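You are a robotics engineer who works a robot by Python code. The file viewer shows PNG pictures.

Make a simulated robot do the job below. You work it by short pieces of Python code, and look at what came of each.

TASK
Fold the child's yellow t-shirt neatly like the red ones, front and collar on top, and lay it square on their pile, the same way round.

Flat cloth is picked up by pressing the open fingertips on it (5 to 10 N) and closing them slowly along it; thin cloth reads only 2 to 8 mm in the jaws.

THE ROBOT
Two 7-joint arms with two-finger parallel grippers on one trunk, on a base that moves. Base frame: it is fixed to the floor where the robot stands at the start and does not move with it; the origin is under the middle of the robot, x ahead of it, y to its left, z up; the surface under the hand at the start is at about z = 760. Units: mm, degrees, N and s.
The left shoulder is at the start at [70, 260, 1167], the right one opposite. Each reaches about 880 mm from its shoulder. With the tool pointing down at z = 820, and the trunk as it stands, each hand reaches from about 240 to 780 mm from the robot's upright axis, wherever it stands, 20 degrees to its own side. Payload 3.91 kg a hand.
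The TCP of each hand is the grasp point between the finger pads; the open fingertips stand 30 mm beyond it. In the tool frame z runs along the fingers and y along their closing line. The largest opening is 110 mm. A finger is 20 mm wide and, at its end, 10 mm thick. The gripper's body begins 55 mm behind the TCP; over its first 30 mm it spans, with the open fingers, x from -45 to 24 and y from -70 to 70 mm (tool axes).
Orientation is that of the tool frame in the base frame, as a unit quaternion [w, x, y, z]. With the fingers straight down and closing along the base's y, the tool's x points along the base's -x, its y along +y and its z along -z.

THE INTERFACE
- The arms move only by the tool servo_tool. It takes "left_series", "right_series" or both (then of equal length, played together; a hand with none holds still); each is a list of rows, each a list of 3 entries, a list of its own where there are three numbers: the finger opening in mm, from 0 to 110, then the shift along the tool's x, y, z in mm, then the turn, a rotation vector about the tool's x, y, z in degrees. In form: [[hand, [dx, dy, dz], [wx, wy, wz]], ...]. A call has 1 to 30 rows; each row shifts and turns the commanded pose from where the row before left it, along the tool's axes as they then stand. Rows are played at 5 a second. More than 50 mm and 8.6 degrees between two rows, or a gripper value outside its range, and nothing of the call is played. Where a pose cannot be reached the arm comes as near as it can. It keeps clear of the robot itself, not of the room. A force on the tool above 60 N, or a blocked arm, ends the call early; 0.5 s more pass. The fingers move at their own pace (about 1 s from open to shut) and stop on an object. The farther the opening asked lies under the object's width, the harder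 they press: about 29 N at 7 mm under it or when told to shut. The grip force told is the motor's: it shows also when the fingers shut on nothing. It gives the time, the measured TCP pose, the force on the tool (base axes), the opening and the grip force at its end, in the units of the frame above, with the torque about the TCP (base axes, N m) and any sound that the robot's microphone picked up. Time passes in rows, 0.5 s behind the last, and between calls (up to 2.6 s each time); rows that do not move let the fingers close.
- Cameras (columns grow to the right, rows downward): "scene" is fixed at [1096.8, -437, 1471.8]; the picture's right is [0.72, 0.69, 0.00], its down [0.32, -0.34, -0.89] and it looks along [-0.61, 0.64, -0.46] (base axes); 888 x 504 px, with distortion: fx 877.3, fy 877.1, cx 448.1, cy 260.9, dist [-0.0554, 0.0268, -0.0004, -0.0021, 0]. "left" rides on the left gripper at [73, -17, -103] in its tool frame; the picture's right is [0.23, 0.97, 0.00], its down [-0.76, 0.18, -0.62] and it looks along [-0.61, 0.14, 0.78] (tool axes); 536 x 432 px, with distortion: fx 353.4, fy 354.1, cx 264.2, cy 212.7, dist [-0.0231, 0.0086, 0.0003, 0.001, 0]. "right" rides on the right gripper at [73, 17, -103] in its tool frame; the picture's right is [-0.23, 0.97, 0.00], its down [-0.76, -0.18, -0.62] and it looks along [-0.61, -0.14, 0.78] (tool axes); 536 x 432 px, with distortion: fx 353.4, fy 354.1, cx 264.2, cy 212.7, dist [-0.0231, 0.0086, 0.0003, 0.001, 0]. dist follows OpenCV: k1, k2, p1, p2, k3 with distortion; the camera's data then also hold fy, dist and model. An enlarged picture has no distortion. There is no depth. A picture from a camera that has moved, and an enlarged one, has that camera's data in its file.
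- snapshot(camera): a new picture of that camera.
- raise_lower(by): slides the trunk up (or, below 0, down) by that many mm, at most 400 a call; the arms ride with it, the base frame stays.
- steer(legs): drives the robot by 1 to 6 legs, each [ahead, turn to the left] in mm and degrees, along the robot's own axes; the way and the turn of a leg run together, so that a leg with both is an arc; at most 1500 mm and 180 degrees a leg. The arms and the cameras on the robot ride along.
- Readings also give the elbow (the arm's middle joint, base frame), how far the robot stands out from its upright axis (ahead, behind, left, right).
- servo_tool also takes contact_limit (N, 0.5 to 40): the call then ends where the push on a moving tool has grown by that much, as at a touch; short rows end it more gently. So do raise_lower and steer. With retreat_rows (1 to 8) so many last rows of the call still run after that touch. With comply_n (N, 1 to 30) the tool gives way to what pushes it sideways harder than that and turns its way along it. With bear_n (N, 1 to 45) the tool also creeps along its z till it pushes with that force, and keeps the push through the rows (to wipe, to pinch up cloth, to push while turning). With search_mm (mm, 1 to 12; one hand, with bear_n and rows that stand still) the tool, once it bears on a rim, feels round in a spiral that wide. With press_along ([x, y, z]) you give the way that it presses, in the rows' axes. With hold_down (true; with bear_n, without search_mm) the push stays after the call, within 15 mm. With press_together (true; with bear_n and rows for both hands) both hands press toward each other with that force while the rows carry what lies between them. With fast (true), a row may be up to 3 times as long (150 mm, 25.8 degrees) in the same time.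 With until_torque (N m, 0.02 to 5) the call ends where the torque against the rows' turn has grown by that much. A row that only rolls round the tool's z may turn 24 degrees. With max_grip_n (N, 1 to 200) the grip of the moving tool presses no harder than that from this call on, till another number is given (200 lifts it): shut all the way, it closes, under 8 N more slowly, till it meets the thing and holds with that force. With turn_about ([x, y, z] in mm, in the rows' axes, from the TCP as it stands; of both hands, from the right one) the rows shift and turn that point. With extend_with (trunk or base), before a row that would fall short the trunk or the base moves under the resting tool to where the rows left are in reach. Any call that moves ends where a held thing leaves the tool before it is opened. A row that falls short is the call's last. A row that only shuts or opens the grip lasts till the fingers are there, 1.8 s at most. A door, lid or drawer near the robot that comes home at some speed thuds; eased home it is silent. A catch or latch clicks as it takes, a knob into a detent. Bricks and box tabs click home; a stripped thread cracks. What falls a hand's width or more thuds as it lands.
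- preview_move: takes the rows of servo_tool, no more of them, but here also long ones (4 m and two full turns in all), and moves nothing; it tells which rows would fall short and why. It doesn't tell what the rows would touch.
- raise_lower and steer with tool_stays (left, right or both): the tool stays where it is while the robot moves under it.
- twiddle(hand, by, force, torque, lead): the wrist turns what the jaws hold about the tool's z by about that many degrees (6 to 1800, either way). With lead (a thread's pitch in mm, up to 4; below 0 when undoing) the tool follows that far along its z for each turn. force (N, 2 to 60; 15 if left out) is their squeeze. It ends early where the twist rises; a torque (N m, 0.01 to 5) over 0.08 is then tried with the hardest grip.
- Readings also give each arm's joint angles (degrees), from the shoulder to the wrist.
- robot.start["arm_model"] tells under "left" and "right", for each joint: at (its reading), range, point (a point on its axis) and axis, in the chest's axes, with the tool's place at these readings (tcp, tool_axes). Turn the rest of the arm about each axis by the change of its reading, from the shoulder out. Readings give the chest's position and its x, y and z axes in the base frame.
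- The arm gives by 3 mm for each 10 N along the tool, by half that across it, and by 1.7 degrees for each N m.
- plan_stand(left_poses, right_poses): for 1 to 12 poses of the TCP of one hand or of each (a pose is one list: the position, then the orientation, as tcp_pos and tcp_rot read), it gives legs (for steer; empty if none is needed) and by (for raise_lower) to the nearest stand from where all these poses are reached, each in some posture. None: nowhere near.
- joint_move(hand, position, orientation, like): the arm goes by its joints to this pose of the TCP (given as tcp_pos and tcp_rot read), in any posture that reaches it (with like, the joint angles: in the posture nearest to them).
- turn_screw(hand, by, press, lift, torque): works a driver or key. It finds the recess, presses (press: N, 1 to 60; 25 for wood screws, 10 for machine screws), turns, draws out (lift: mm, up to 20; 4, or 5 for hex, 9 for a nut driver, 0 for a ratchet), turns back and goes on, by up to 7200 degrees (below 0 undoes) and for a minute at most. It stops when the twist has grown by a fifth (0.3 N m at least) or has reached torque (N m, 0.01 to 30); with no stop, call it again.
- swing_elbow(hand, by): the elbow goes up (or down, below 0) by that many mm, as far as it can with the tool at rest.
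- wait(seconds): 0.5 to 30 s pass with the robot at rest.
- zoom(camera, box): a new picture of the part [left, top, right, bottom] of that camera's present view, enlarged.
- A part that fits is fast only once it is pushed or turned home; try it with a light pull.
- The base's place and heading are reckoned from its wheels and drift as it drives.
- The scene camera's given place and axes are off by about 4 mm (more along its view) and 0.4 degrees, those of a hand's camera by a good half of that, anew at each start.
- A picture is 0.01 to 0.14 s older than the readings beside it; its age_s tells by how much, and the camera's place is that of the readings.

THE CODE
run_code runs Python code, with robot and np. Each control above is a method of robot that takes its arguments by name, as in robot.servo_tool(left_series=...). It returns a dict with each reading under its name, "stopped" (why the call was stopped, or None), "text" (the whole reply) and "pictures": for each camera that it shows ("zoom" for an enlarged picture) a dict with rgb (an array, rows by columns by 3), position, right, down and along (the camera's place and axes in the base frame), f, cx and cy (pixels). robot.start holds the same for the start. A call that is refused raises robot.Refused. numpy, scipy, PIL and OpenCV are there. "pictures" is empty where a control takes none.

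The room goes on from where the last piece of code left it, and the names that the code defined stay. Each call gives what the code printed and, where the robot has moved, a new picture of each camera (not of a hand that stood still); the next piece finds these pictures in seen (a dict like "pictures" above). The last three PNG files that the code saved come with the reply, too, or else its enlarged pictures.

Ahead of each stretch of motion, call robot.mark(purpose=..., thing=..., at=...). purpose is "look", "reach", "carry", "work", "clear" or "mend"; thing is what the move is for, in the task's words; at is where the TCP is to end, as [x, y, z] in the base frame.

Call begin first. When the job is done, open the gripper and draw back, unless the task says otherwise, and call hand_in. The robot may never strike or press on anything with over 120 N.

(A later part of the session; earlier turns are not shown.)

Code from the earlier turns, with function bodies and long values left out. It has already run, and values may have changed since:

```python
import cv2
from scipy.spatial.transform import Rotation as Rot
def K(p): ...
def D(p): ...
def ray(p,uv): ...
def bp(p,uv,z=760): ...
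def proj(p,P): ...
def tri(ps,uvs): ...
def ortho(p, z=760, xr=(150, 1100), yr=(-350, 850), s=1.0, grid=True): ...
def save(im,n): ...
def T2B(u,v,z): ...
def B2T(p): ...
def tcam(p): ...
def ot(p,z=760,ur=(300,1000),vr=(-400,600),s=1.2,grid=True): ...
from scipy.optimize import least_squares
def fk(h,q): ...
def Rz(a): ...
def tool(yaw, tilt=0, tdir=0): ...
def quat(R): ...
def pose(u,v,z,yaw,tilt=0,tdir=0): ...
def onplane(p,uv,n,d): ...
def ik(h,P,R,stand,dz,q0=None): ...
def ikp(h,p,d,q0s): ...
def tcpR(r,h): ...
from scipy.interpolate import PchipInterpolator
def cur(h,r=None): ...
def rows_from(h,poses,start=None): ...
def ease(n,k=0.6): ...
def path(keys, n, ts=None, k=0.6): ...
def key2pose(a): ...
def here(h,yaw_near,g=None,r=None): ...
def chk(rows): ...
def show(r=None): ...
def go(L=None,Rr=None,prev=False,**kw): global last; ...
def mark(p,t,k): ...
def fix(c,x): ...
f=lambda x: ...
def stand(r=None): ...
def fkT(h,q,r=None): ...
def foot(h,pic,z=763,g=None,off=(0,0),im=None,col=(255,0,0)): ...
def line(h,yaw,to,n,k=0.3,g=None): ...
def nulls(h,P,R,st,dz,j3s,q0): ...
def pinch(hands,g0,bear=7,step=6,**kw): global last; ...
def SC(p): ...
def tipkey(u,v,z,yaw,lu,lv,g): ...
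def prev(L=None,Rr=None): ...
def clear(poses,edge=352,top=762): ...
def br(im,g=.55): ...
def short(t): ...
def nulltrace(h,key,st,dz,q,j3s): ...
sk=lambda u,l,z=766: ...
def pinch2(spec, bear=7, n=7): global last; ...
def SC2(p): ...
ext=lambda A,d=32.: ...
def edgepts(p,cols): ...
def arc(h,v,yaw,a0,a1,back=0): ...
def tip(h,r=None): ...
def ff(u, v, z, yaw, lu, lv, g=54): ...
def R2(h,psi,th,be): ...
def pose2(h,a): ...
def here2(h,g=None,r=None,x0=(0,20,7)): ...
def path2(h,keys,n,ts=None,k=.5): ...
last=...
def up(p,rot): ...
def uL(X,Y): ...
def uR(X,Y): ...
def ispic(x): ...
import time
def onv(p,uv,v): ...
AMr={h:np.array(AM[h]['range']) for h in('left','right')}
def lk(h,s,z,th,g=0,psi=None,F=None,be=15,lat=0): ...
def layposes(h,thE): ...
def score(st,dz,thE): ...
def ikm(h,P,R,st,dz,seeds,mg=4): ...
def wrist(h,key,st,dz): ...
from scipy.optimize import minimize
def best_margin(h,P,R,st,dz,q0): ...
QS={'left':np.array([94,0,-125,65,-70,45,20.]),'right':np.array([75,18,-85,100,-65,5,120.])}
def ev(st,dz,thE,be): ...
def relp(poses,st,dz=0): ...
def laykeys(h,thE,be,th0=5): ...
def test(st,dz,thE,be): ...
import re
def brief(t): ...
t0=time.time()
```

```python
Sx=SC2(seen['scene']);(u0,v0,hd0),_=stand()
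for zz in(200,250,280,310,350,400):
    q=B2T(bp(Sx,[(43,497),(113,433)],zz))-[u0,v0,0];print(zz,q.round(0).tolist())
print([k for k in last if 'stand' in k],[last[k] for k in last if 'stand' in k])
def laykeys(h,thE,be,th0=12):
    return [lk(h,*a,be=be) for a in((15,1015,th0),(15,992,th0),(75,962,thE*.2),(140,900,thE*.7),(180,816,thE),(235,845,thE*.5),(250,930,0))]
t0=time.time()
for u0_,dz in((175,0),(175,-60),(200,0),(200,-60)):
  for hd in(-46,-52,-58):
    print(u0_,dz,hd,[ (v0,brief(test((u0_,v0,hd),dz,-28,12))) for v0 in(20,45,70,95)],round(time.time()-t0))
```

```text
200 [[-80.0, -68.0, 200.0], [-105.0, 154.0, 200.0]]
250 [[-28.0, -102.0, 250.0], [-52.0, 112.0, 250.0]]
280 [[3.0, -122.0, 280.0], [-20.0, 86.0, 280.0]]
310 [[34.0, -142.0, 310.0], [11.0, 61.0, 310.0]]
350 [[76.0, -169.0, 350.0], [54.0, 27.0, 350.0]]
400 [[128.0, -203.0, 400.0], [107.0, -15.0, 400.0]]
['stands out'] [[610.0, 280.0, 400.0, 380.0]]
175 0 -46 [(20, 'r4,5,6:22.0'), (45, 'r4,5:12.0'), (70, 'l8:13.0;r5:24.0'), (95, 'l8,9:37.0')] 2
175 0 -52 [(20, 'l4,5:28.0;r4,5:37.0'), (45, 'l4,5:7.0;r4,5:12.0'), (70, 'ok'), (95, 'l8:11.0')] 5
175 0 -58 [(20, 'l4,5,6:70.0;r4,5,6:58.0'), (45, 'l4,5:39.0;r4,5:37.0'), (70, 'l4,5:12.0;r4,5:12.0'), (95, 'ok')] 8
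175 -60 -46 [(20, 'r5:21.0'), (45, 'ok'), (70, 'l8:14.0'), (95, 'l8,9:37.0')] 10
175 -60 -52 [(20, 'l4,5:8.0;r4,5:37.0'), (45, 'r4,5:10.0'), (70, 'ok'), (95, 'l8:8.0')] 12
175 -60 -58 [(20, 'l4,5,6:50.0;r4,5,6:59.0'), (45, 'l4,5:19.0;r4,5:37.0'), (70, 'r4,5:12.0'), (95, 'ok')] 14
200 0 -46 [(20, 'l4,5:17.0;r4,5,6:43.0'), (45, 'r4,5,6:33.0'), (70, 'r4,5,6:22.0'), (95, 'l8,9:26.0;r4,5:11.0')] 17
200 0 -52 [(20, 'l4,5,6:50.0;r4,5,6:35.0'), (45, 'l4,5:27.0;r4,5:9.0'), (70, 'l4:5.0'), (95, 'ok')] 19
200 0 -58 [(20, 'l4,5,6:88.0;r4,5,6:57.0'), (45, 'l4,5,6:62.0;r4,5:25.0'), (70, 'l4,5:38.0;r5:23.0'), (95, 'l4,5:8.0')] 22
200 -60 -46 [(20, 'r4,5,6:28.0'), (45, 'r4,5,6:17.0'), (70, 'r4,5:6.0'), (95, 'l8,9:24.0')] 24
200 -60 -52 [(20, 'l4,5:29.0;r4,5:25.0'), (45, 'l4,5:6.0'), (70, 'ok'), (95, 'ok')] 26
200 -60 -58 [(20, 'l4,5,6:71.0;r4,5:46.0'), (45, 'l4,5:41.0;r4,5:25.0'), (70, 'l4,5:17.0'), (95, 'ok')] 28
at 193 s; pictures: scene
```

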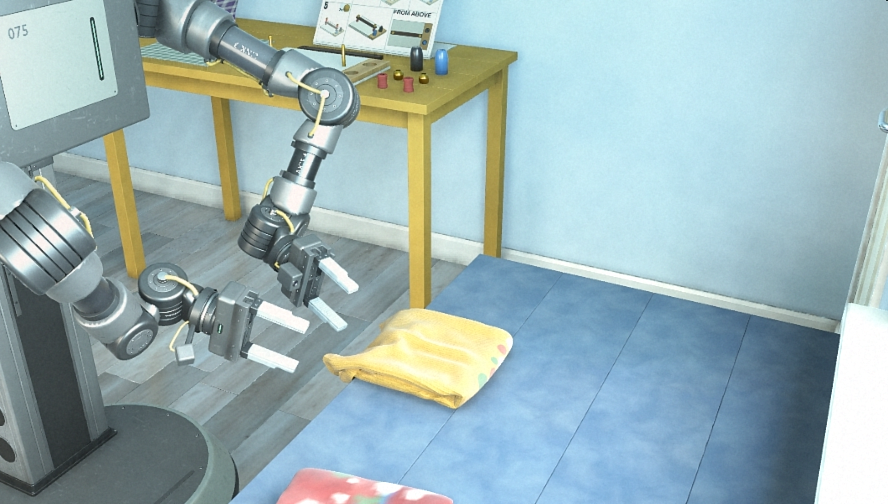

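```python
def laykeys(h,thE,be,th0=-5):
    return [lk(h,*a,be=be) for a in((15,1015,th0),(15,992,th0),(75,962,thE*.45),(140,900,thE*.8),(180,816,thE),(235,845,thE*.5),(250,930,0))]
t0=time.time()
for u0_,dz in((190,0),(190,-60),(235,0),(235,-60)):
  for hd in(-50,-56,-62):
    print(u0_,dz,hd,[ (v0,brief(test((u0_,v0,hd),dz,-30,12))) for v0 in(35,60,85,110,135)],round(time.time()-t0))
```

```text
190 0 -50 [(35, 'ok'), (60, 'ok'), (85, 'l8:17.0'), (110, 'l8,9:45.0'), (135, 'l8,9:73.0')] 2
190 0 -56 [(35, 'ok'), (60, 'ok'), (85, 'ok'), (110, 'l8:11.0'), (135, 'l8,9:38.0')] 3
190 0 -62 [(35, 'l4,5:17.0'), (60, 'ok'), (85, 'ok'), (110, 'ok'), (135, 'ok')] 5
190 -60 -50 [(35, 'ok'), (60, 'ok'), (85, 'l8:15.0'), (110, 'l8,9:46.0'), (135, 'l8,9:79.0')] 6
190 -60 -56 [(35, 'ok'), (60, 'ok'), (85, 'ok'), (110, 'l8:9.0'), (135, 'l8,9:37.0')] 8
190 -60 -62 [(35, 'ok'), (60, 'ok'), (85, 'ok'), (110, 'ok'), (135, 'l8:3.0')] 10
235 0 -50 [(35, 'r4,5:23.0'), (60, 'r4,5:9.0'), (85, 'ok'), (110, 'l8:20.0'), (135, 'l8,9:47.0')] 12
235 0 -56 [(35, 'l4,5:16.0'), (60, 'ok'), (85, 'ok'), (110, 'ok'), (135, 'l8:14.0')] 13
235 0 -62 [(35, 'l4,5:44.0'), (60, 'l4,5:19.0'), (85, 'ok'), (110, 'ok'), (135, 'ok')] 15
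235 -60 -50 [(35, 'r4,5:14.0'), (60, 'r5:23.0'), (85, 'ok'), (110, 'l8:16.0'), (135, 'l8,9:46.0')] 18
235 -60 -56 [(35, 'ok'), (60, 'ok'), (85, 'ok'), (110, 'ok'), (135, 'l8:11.0')] 19
235 -60 -62 [(35, 'l4,5:28.0'), (60, 'ok'), (85, 'ok'), (110, 'ok'), (135, 'ok')] 21
at 193 s; pictures: scene
```

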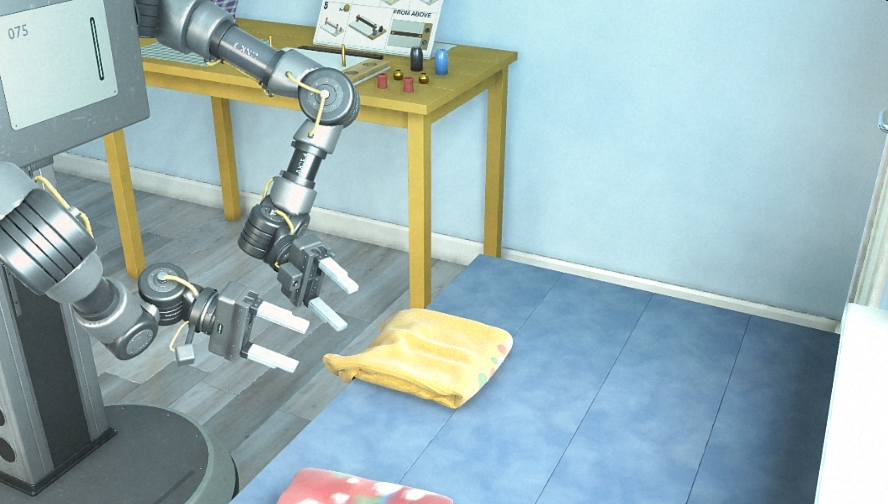

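```python
def padkey(u,v,z,g,th=78,be=12):
    return [u+g/2*np.cos(np.radians(th)),v,z+g/2*np.sin(np.radians(th)),0,th,be,g]
PP={}
for h,v,du in(('left',266,0),('right',139,3)):
    k=[here2(h,x0=(0,70,15)),padkey(290,v,704,104,74,14),padkey(340,v,701,110,77,13),padkey(363+du,v,707,110),padkey(356+du,v,722,110),padkey(349+du,v,736,108),padkey(347+du,v,750,80),padkey(348+du,v,758,56)]
    PP[h]=path2(h,k,22,ts=[0,.2,.38,.52,.64,.75,.88,1],k=.3)
for P,R,g in PP['left']:
    t=P+R[:,2]*30;a=B2T(t+R[:,1]*g/2);b=B2T(t-R[:,1]*g/2);print(a.round(0),b.round(0),round(g))
t=prev(PP['left'],PP['right']);print(short(t))
```

```text
[275. 264. 801.] [251. 264. 727.] 78
[285. 265. 802.] [259. 265. 720.] 86
[296. 265. 802.] [268. 265. 713.] 94
[307. 266. 803.] [278. 266. 707.] 100
[318. 266. 804.] [290. 266. 704.] 104
[331. 266. 805.] [303. 266. 703.] 106
[344. 266. 807.] [318. 266. 702.] 108
[357. 266. 808.] [332. 266. 701.] 110
[368. 266. 808.] [343. 266. 701.] 110
[378. 266. 810.] [355. 266. 703.] 110
[385. 266. 813.] [362. 266. 706.] 110
[385. 266. 818.] [362. 266. 710.] 110
[381. 266. 825.] [359. 266. 717.] 110
[378. 266. 832.] [355. 266. 724.] 110
[374. 266. 839.] [352. 266. 732.] 109
[371. 266. 842.] [349. 266. 736.] 108
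[368. 266. 838.] [347. 266. 740.] 100
[365. 266. 832.] [347. 266. 746.] 88
[363. 266. 827.] [347. 266. 751.] 78
[362. 266. 823.] [347. 266. 754.] 70
[360. 266. 818.] [347. 266. 756.] 63
[360. 266. 813.] [348. 266. 758.] 56
OK
at 193 s; pictures: scene
```

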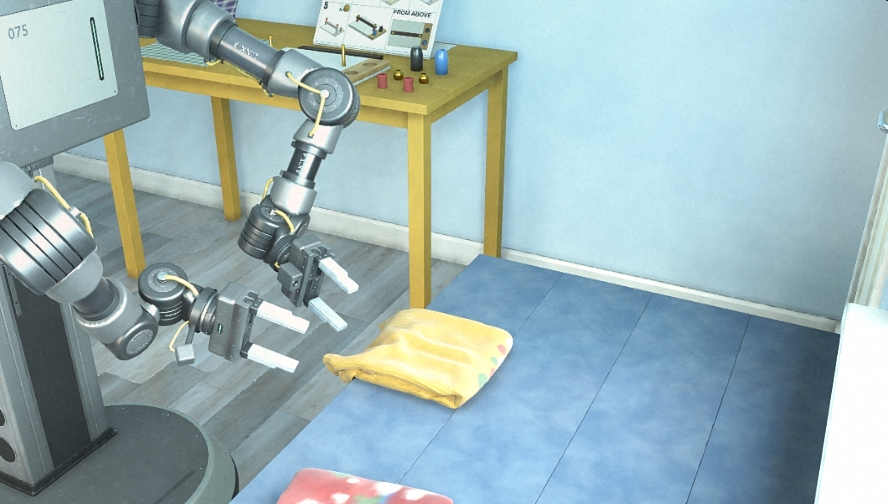

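```python
PP={}
for h,v,us in(('left',266,(340,362,356,349,347,348)),('right',139,(338,357,355,351,350,351))):
    k=[here2(h,x0=(0,70,15)),padkey(290,v,704,104,74,14),padkey(us[0],v,702,110,77,13),padkey(us[1],v,708,110),padkey(us[2],v,722,110),padkey(us[3],v,736,108),padkey(us[4],v,750,80),padkey(us[5],v,758,56)]
    PP[h]=path2(h,k,20,ts=[0,.2,.38,.52,.64,.75,.88,1],k=.3)
t=prev(PP['left'],PP['right']);print(short(t))
if 'short' not in t:
    mark('reach','yellow t-shirt (collar end)',[325,272,791])
    go(PP['left'],PP['right'])
    z=robot.zoom(camera="scene",box=[300,280,520,410]); Z=z['pictures']['zoom']; save(Z['rgb'],'z.png')
```

```text
OK
[(20, np.float64(15.2), np.float64(1.1)), (20, np.float64(14.7), np.float64(1.1))]
t 197.5 stopped None chest z 1166.7
left [326.4, 272.1, 792.2, -99.8, 76.5, -16.6, 55.6] F [-2.0, -0.7, -0.4] grip 0.1 q [63.9, 17.5, -123.0, 80.2, 48.0, -51.1, -12.0]
right [328.8, 132.2, 791.5, -260.8, 76.9, 16.3, 56.3] F [1.2, 0.4, 1.4] grip 0.2 q [62.1, 14.1, -120.4, 77.5, 48.2, -52.9, -13.8]
["left joints allow a turn about the tool's z of: [180.0, -260.0]", "right joints allow a turn about the tool's z of: [260.0, -190.0]"]
at 198 s; pictures: scene, right, left, z.png
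```

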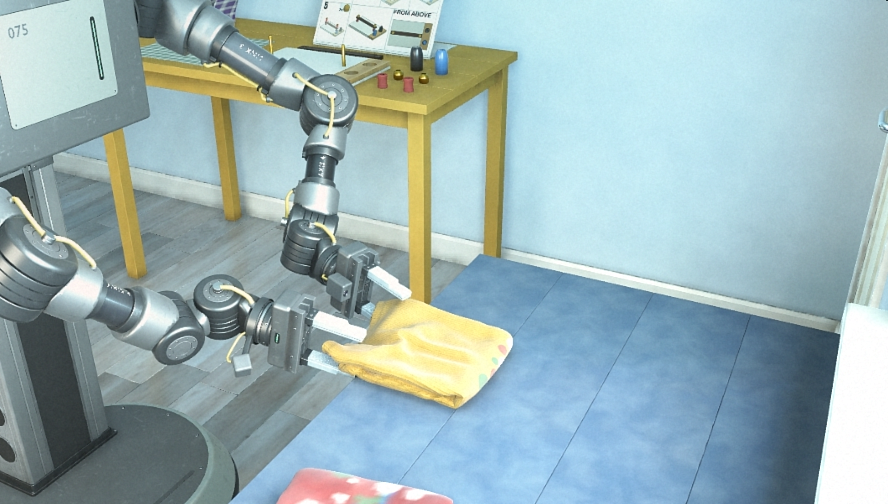

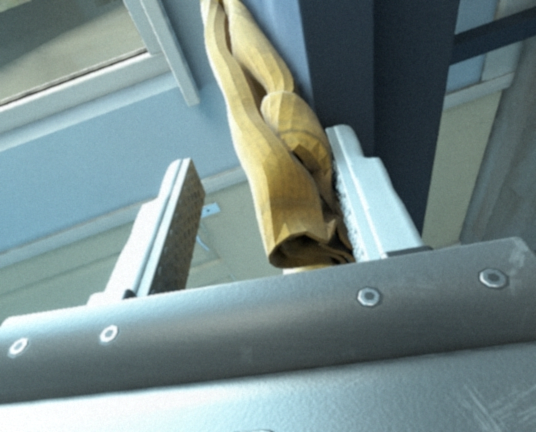

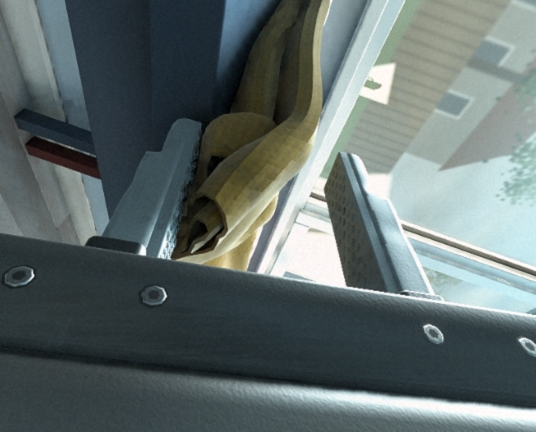

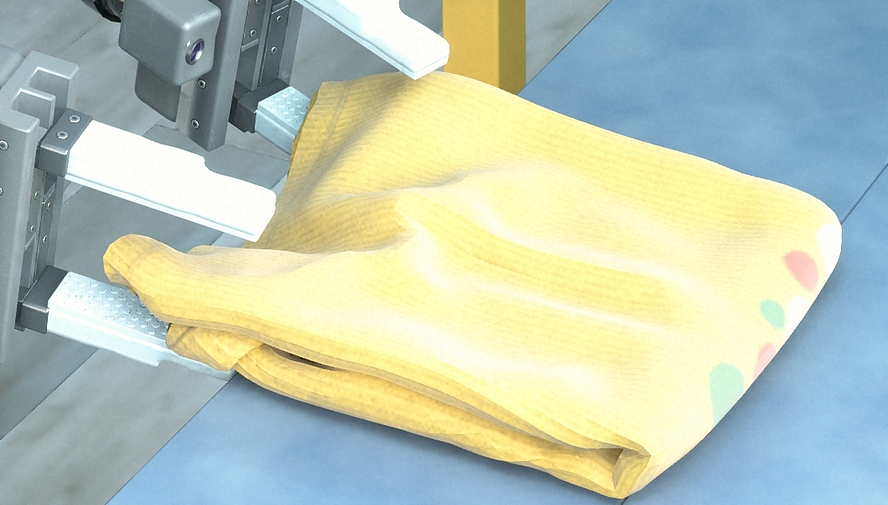

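```python
zl=robot.zoom(camera="left",box=[120,80,350,266])['pictures']['zoom']
zr=robot.zoom(camera="right",box=[190,80,430,274])['pictures']['zoom']
save(cv2.resize(up(zl,1),None,fx=1.6,fy=1.6,interpolation=cv2.INTER_CUBIC),'zl.png');save(cv2.resize(up(zr,-1),None,fx=1.6,fy=1.6,interpolation=cv2.INTER_CUBIC),'zr.png')
```

```text
at 198 s; pictures: zl.png, zr.png
```

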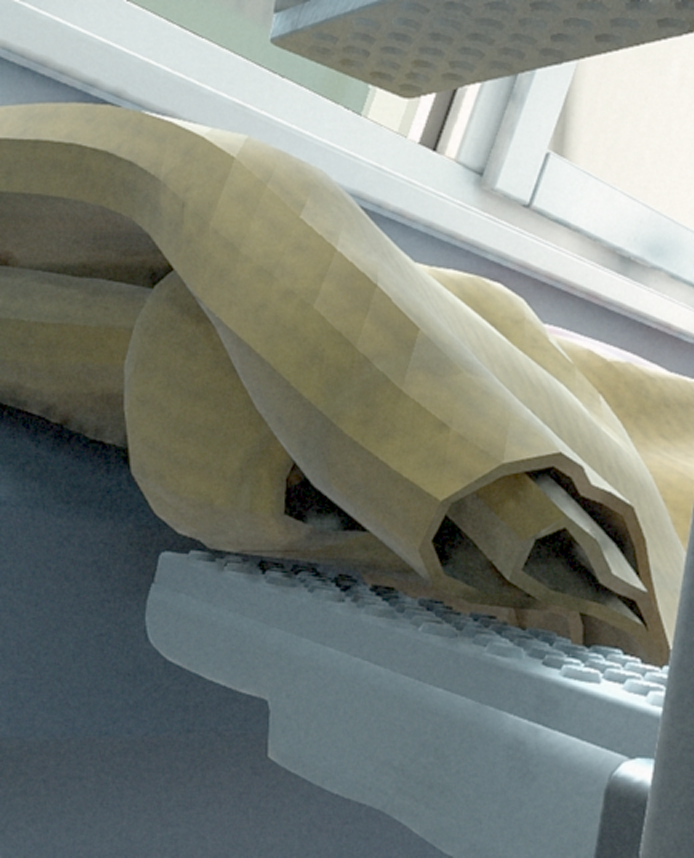

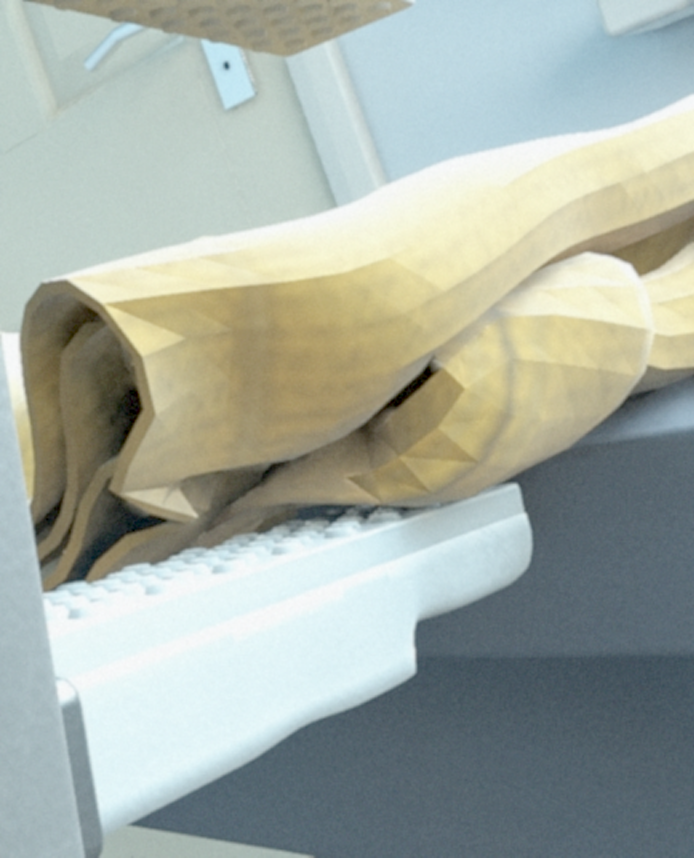

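```python
PP={}
for h,v,u in(('left',266,349),('right',139,352)):
    ks=[padkey(u,v,759,g) for g in(46,37,29,22,16,11)]
    ps=[pose2(h,k) for k in ks];P,R,_=pose2(h,padkey(u,v,759,9))
    PP[h]=ps+[(P,R,0)]*4
t=prev(PP['left'],PP['right']);print(short(t))
if 'short' not in t:
    mark('reach','yellow t-shirt (collar end)',[321,272,770])
    go(PP['left'],PP['right'])
    z=robot.zoom(camera="scene",box=[300,280,520,410]); Z=z['pictures']['zoom']; save(Z['rgb'],'z.png')
```

```text
OK
[(10, np.float64(4.8), np.float64(0.1)), (10, np.float64(4.5), np.float64(0.5))]
t 199.6 stopped None chest z 1167.3
left [320.8, 271.9, 770.9, -99.7, 76.8, -16.6, 8.6] F [-1.5, -0.4, 3.1] grip 22.7 q [61.1, 16.2, -123.7, 76.4, 49.9, -49.3, -12.0]
right [324.3, 132.3, 771.2, -260.2, 76.8, 16.8, 7.0] F [1.8, 0.6, 5.1] grip 19.7 q [60.5, 13.0, -122.2, 74.1, 48.5, -51.2, -11.9]
["left joints allow a turn about the tool's z of: [180.0, -260.0]", "right joints allow a turn about the tool's z of: [260.0, -190.0]"]
at 200 s; pictures: scene, right, left, z.png
```

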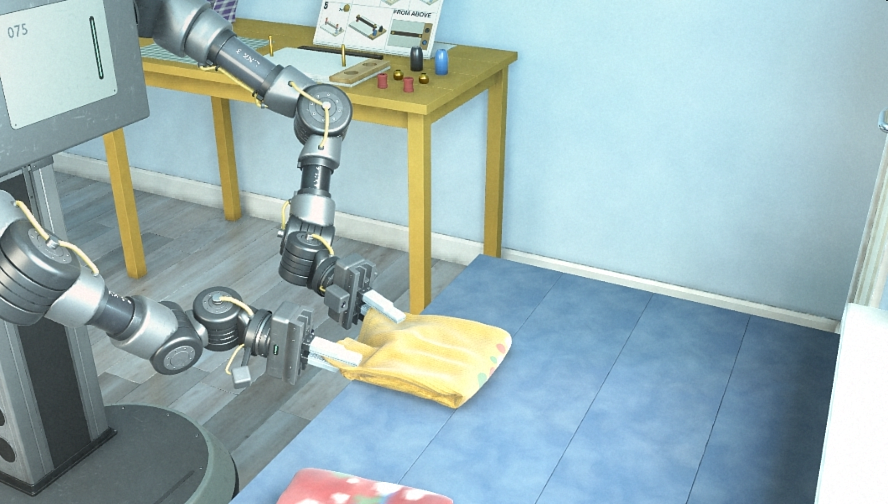

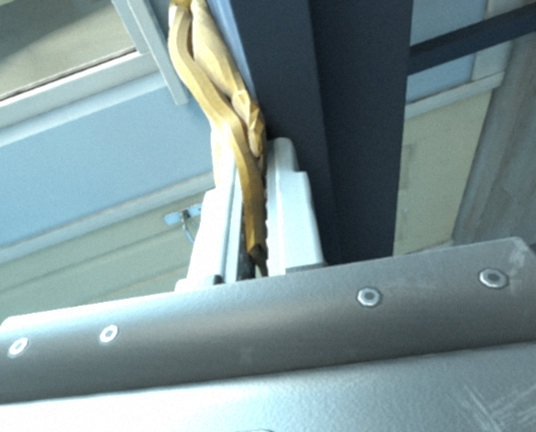

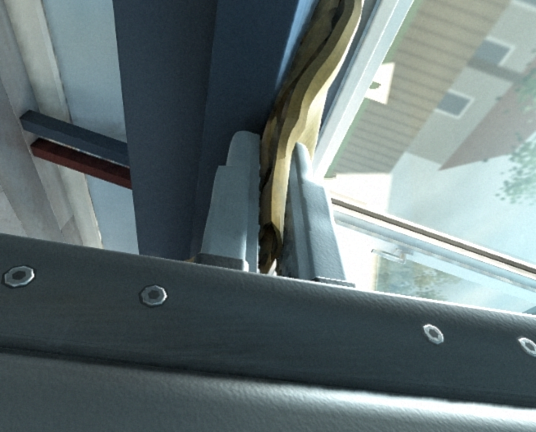

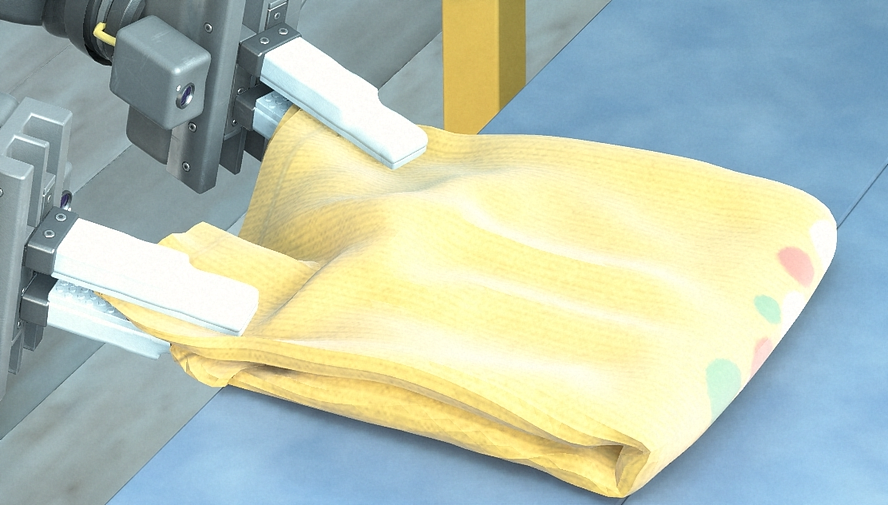

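```python
print(np.round(here2('left',x0=(0,70,12)),1),np.round(here2('right',x0=(0,70,12)),1))
def laykeys(h,thE,be,th0=-8):
    return [lk(h,*a,be=be) for a in((15,1020,th0),(15,992,th0),(75,962,thE*.45),(140,900,thE*.8),(180,816,thE),(235,845,thE*.5),(250,930,0))]
def test(st,dz,thE,be):
    seq={}
    for h,v in(('left',266.5),('right',138.5)):
        pre=[pose2(h,[372,v,830,0,58,be,0]),pose2(h,[385,v,920,0,28,be,0]),pose2(h,[300,v,1015,0,3,be,0])]
        seq[h]=pre+relp([pose2(h,k) for k in laykeys(h,thE,be)],st,dz)
    return prev(seq['left'],seq['right'])
t0=time.time()
for thE in(-35,-42):
  for u0_ in(195,235):
    for hd in(-56,-62,-68):
      print(thE,u0_,hd,[ (v0,brief(test((u0_,v0,hd),0,thE,12))) for v0 in(35,60,85,110,135)],round(time.time()-t0))
```

```text
[3.496e+02 2.657e+02 7.650e+02 1.000e-01 7.840e+01 1.210e+01 8.600e+00] [ 3.530e+02  1.386e+02  7.653e+02 -5.000e-01  7.830e+01  1.250e+01
  7.000e+00]
-35 195 -56 [(35, 'ok'), (60, 'ok'), (85, 'l8:14.0'), (110, 'l8,9:41.0'), (135, 'l8,9:69.0')] 2
-35 195 -62 [(35, 'l4,5:5.0'), (60, 'ok'), (85, 'ok'), (110, 'l8:8.0'), (135, 'l8,9:35.0')] 3
-35 195 -68 [(35, 'l4,5:49.0'), (60, 'l4,5:9.0'), (85, 'ok'), (110, 'ok'), (135, 'ok')] 4
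-35 235 -56 [(35, 'ok'), (60, 'ok'), (85, 'ok'), (110, 'l8,9:20.0'), (135, 'l8,9:47.0')] 6
-35 235 -62 [(35, 'l4,5:30.0'), (60, 'l4,5:5.0'), (85, 'ok'), (110, 'ok'), (135, 'l8:13.0')] 7
-35 235 -68 [(35, 'l4,5,6:71.0'), (60, 'l4,5:42.0'), (85, 'l4,5:6.0'), (110, 'ok'), (135, 'ok')] 10
-42 195 -56 [(35, 'l8:8.0'), (60, 'l8,9:31.0'), (85, 'l8,9:58.0'), (110, 'l8,9:82.0'), (135, 'l7,8,9:8.0')] 12
-42 195 -62 [(35, 'l4,5:5.0'), (60, 'ok'), (85, 'l8:25.0'), (110, 'l8,9:50.0'), (135, 'l8,9:79.0')] 14
-42 195 -68 [(35, 'l4,5:49.0'), (60, 'l4,5:9.0'), (85, 'ok'), (110, 'l8:22.0'), (135, 'l8,9:46.0')] 15
-42 235 -56 [(35, 'ok'), (60, 'l8:11.0'), (85, 'l8,9:36.0'), (110, 'l8,9:61.0'), (135, 'l8,9:88.0')] 17
-42 235 -62 [(35, 'l4,5:30.0'), (60, 'l4,5:5.0'), (85, 'l8:8.0'), (110, 'l8,9:32.0'), (135, 'l8,9:58.0')] 19
-42 235 -68 [(35, 'l4,5,6:71.0'), (60, 'l4,5:42.0'), (85, 'l4,5:6.0'), (110, 'ok'), (135, 'l8,9:25.0')] 21
at 200 s; pictures: scene
```

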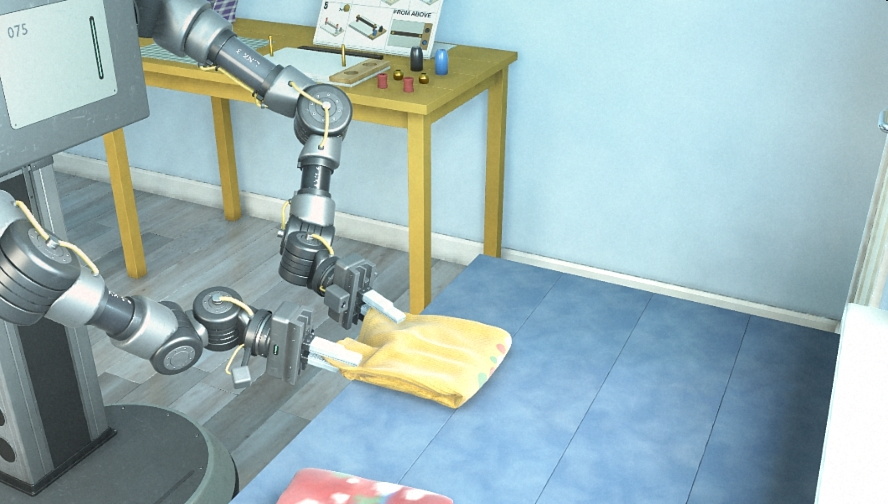

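```python
PP={}
for h,v in(('left',267),('right',137.5)):
    k=[here2(h,0,x0=(0,70,12)),[362,v,800,0,68,12,0],[382,v,870,0,46,12,0],[385,v,945,0,20,12,0],[345,v+8,1010,0,3,12,0]]
    PP[h]=path2(h,k,17,ts=[0,.16,.42,.7,1])
t=prev(PP['left'],PP['right']);print(short(t))
if 'short' not in t:
    mark('carry','yellow t-shirt',[343,281,1040])
    go(PP['left'],PP['right'])
    z=robot.zoom(camera="scene",box=[200,80,640,380]); Z=z['pictures']['zoom']; save(Z['rgb'],'z.png')
```

```text
OK
[(17, np.float64(23.2), np.float64(7.3)), (17, np.float64(23.3), np.float64(7.3))]
t 203.7 stopped None chest z 1167.4
left [345.0, 281.9, 1037.7, -90.3, 2.5, -12.0, 7.9] F [-0.5, -0.3, -0.4] grip 21.3 q [106.6, -7.2, -120.8, 25.2, -81.6, 45.6, 33.3]
right [345.2, 140.3, 1038.0, -269.7, 2.8, 11.7, 6.7] F [1.3, -0.4, 0.0] grip 19.4 q [108.0, -11.2, -127.6, 28.2, -73.5, 51.5, 45.1]
["left joints allow a turn about the tool's z of: [250.0, -140.0]", "right joints allow a turn about the tool's z of: [130.0, -250.0]"]
at 204 s; pictures: scene, right, left, z.png
```

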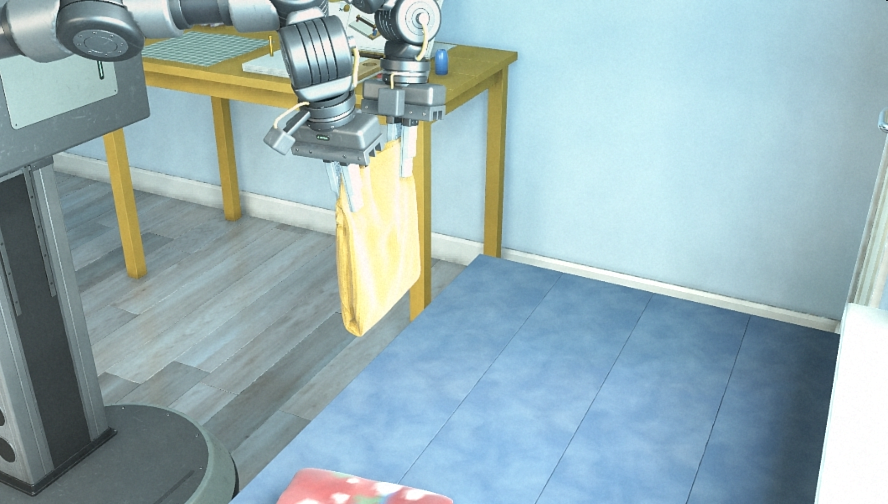

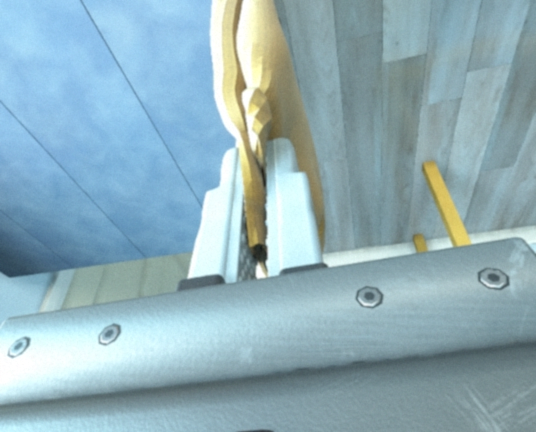

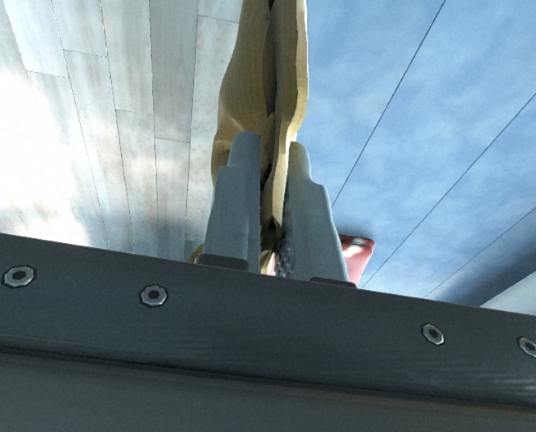

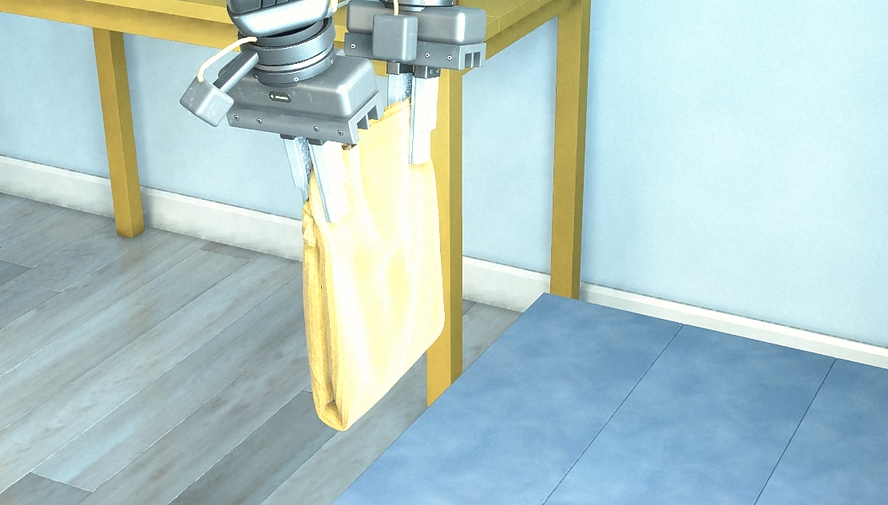

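```python
def onu(p,uv,u):
    d=B2T(ray(p,uv)[0]);o=B2T(p['position']);return (o+d*(u-o[0])/d[0]).round(0)
Zc=SC2(Z)
print(tip('left').round(0),tip('right').round(0))
# finger tips seen, for calibration
for h,uv in(('left',(420,164)),('right',(335,219))):
    p,R=cur(h);t=p+R[:,2]*30
    for s in(-1,1):
        q=t+R[:,1]*s*(last[h+'_grip_width']/2+10);print(h,B2T(q).round(0),proj(Zc,[q]).round(0),uv)
for n,uv in(('bot R',(340,431)),('bot L',(442,335)),('side R low',(322,410)),('side R top',(310,230)),('side L top',(433,170)),('side L low',(444,315))):
    print(n,[onu(Zc,[uv],u).tolist() for u in(340,350,360)])
PH={k:seen[k] for k in seen}
# pile's corner in the left camera
print(B2T(bp(seen['left'],[(374,240)],798)))
zp=robot.zoom(camera="scene",box=[260,440,480,504])['pictures']['zoom'];save(zp['rgb'],'z.png')
```

```text
[ 346.  276. 1008.] [ 347.  146. 1009.]
left [ 332.  276. 1008.] [[402. 155.]] (420, 164)
left [ 360.  276. 1009.] [[431. 160.]] (420, 164)
right [ 360.  146. 1009.] [[352. 215.]] (335, 219)
right [ 333.  146. 1008.] [[322. 210.]] (335, 219)
bot R [[340.0, 150.0, 802.0], [350.0, 134.0, 814.0], [360.0, 118.0, 826.0]]
bot L [[340.0, 335.0, 805.0], [350.0, 316.0, 817.0], [360.0, 297.0, 829.0]]
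side R low [[340.0, 123.0, 838.0], [350.0, 108.0, 849.0], [360.0, 93.0, 860.0]]
side R top [[340.0, 118.0, 1004.0], [350.0, 102.0, 1012.0], [360.0, 87.0, 1020.0]]
side L top [[340.0, 318.0, 980.0], [350.0, 299.0, 989.0], [360.0, 280.0, 998.0]]
side L low [[340.0, 339.0, 825.0], [350.0, 320.0, 836.0], [360.0, 301.0, 848.0]]
[[597.54517585 -37.4033244  798.        ]]
at 205 s; pictures: z.png
```

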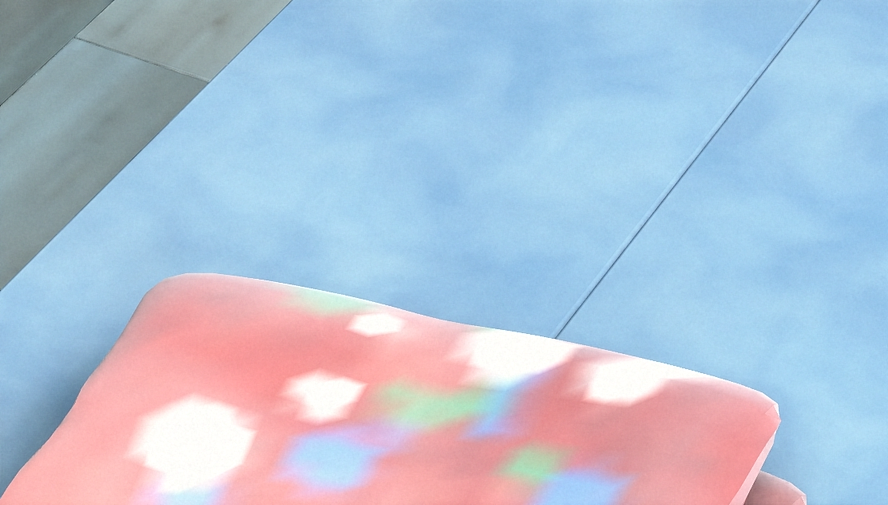

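```python
zl=robot.zoom(camera="left",box=[310,215,410,296])['pictures']['zoom'];save(br(zl['rgb']),'zl.png')
for zz in(785,798,810):
    print(zz,B2T(bp(SC2(zp),[(778,408),(175,276),(806,495)],zz)).round(0).tolist())
print(B2T(seen['left']['position']))
```

```text
785 [[597.0, -71.0, 785.0], [418.0, -102.0, 785.0], [619.0, -97.0, 785.0]]
798 [[603.0, -84.0, 798.0], [427.0, -114.0, 798.0], [624.0, -109.0, 798.0]]
810 [[609.0, -95.0, 810.0], [435.0, -126.0, 810.0], [629.0, -121.0, 810.0]]
[ 324.84341106  375.81139989 1121.2       ]
at 205 s; pictures: zl.png
```

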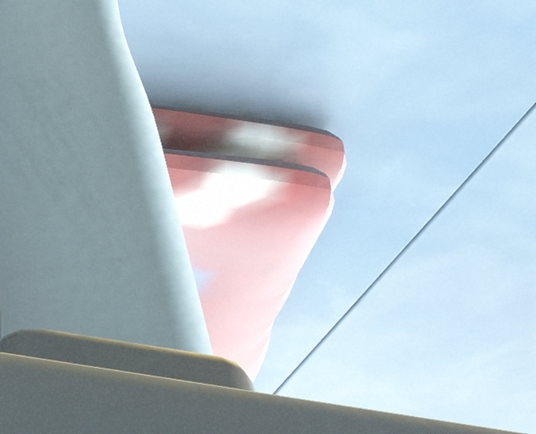

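```python
for a,b in(((332,197),(778,408)),((346,155),(806,497))):
    X,e=tri([zl,SC2(zp)],[[a],[b]]);print(B2T(X).round(0),e)
ST=(195,68,-61)
def laykeys(h,thE,be=12,th0=-8):
    return [lk(h,*a,be=be) for a in((15,1025,th0),(15,992,th0),(75,962,thE*.45),(140,900,thE*.8),(180,816,thE),(235,845,thE*.5),(250,930,0))]
HS=64.8
PP={}
for h in('left','right'):
    P,R,_=relp([pose2(h,lk(h,15,1030,-6,be=12))],ST)[0]
    s=least_squares(lambda x:Rot.from_matrix(R2(h,*x)@R.T).as_rotvec()*57.3,(-20,0,12))
    kE=[*B2T(P+R[:,2]*30),*s.x,0];print(np.round(kE,1))
    PP[h]=kE
```

```text
[607. -77. 795.] [6.3, 6.3]
[619. -83. 773.] [6.5, 6.5]
[ -13.4  445.1 1030.4  -18.9   -6.    12.     0. ]
[ -55.5  322.5 1030.4  -18.9   -6.    12.     0. ]
at 205 s; pictures: none, as the robot has not moved
```

```python
def pair(c,z,psi,th,g=0,be=12,hs=None):
    hs=hs or HS;n=np.array([-np.sin(np.radians(psi)),np.cos(np.radians(psi))]);c=np.array(c[:2],float)
    return pose2('left',[*(c+n*hs),z,psi,th,be,g]),pose2('right',[*(c-n*hs),z,psi,th,be,g])
def pairpath(keys,n,ts=None,k=.5):
    keys=np.array(keys,float)
    if ts is None:
        d=np.linalg.norm(np.diff(keys[:,:3],axis=0),axis=1)+1e-3;ts=np.r_[0,np.cumsum(d)]/d.sum()
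    A=PchipInterpolator(ts,keys,axis=0)(ease(n,k));o=[pair(a[:2],a[2],a[3],a[4],a[5]) for a in A]
    return [a for a,b in o],[b for a,b in o]
def pairhere(g=0):
    a=np.array(here2('left',g,x0=(PSI0,0,12)));b=np.array(here2('right',g,x0=(PSI0,0,12)));m=(a+b)/2
    return [m[0],m[1],m[2],m[3],m[4],g]
PSI0=0
k0=pairhere();print(np.round(k0,1))
PL,PR=pairpath([k0,[170,280,1025,-8,-2,0],[-30,378,1030,-18.9,-6,0]],16)
t=prev(PL,PR);print(short(t))
if 'short' not in t:
    mark('carry','yellow t-shirt',[583,-97,1060])
    go(PL,PR)
    if last['stopped'] is None:
        last=robot.steer(legs=[[337,0],[252,-62]]);show();print(stand())
```

```text
[ 346.5  211.  1008.5   -0.     2.7    0. ]
OK
[(16, np.float64(30.0), np.float64(1.6)), (16, np.float64(33.5), np.float64(1.6))]
t 208.2 stopped None chest z 1167.4
left [-5.3, 444.4, 1057.6, -107.9, -9.1, -9.6, 7.7] F [-0.2, -0.7, 0.5] grip 20.3 q [126.6, 50.3, -102.0, 139.4, -71.7, 36.5, 75.9]
right [-50.0, 310.3, 1060.4, -289.6, -1.9, 13.4, 6.7] F [1.1, -0.2, 0.2] grip 19.0 q [117.3, -10.8, -82.9, 114.4, -67.6, 17.4, 153.7]
["left joints allow a turn about the tool's z of: [240.0, -90.0]", "right joints allow a turn about the tool's z of: [20.0, -330.0]"]
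t 213.7 stopped None chest z 1166.9
left [584.1, -126.8, 1057.1, -171.8, -12.6, 4.0, 7.7] F [0.1, -0.0, 0.0] grip 20.8 q [126.5, 50.1, -102.0, 139.2, -71.8, 36.6, 75.4]
right [444.3, -145.2, 1060.1, 6.7, 11.1, 7.6, 6.7] F [0.1, -1.2, -0.3] grip 18.9 q [118.1, -10.9, -83.5, 114.4, -66.5, 17.6, 154.3]
[]
((np.float64(200.63787878253754), np.float64(58.36849833295165), np.float64(-62.888934404462354)), np.float64(-0.09999999999990905))
at 214 s; pictures: scene, right, left
```

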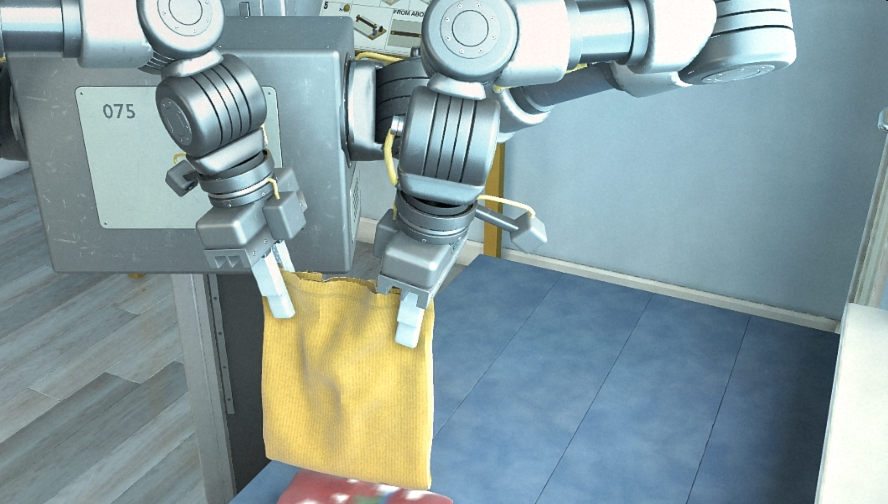

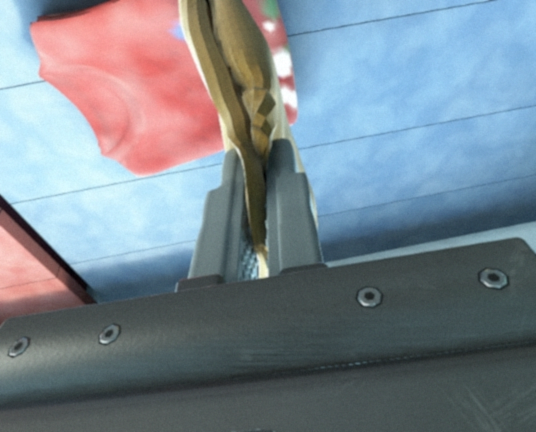

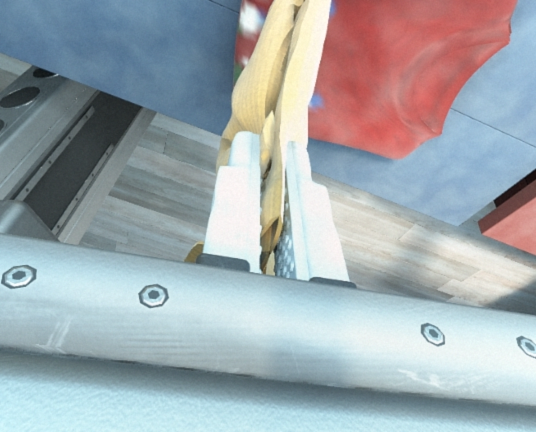

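```python
PQ={k:seen[k] for k in seen}
save(cv2.resize(br(PQ['right']['rgb']),None,fx=2,fy=2,interpolation=cv2.INTER_CUBIC),'r.png')
save(cv2.resize(PQ['left']['rgb'],None,fx=2,fy=2,interpolation=cv2.INTER_CUBIC),'l.png')
a=ot(PQ['right'],797,(380,700),(-520,-40),1.8);b=ot(PQ['left'],797,(380,700),(-520,-40),1.8)
save(np.vstack([a,b]),'o.png')
PSI0=-80;print(np.round(pairhere(),1),np.round(here2('left',x0=(-80,0,12)),1),np.round(here2('right',x0=(-80,0,12)),1))
```

```text
[ 513.8 -133.  1029.4  -82.5   -6.     0. ] [ 577.6 -124.7 1027.9  -82.4   -5.7   11.9    7.7] [ 450.1 -141.3 1030.9  -82.7   -6.2   12.     6.7]
at 214 s; pictures: r.png, l.png, o.png
```

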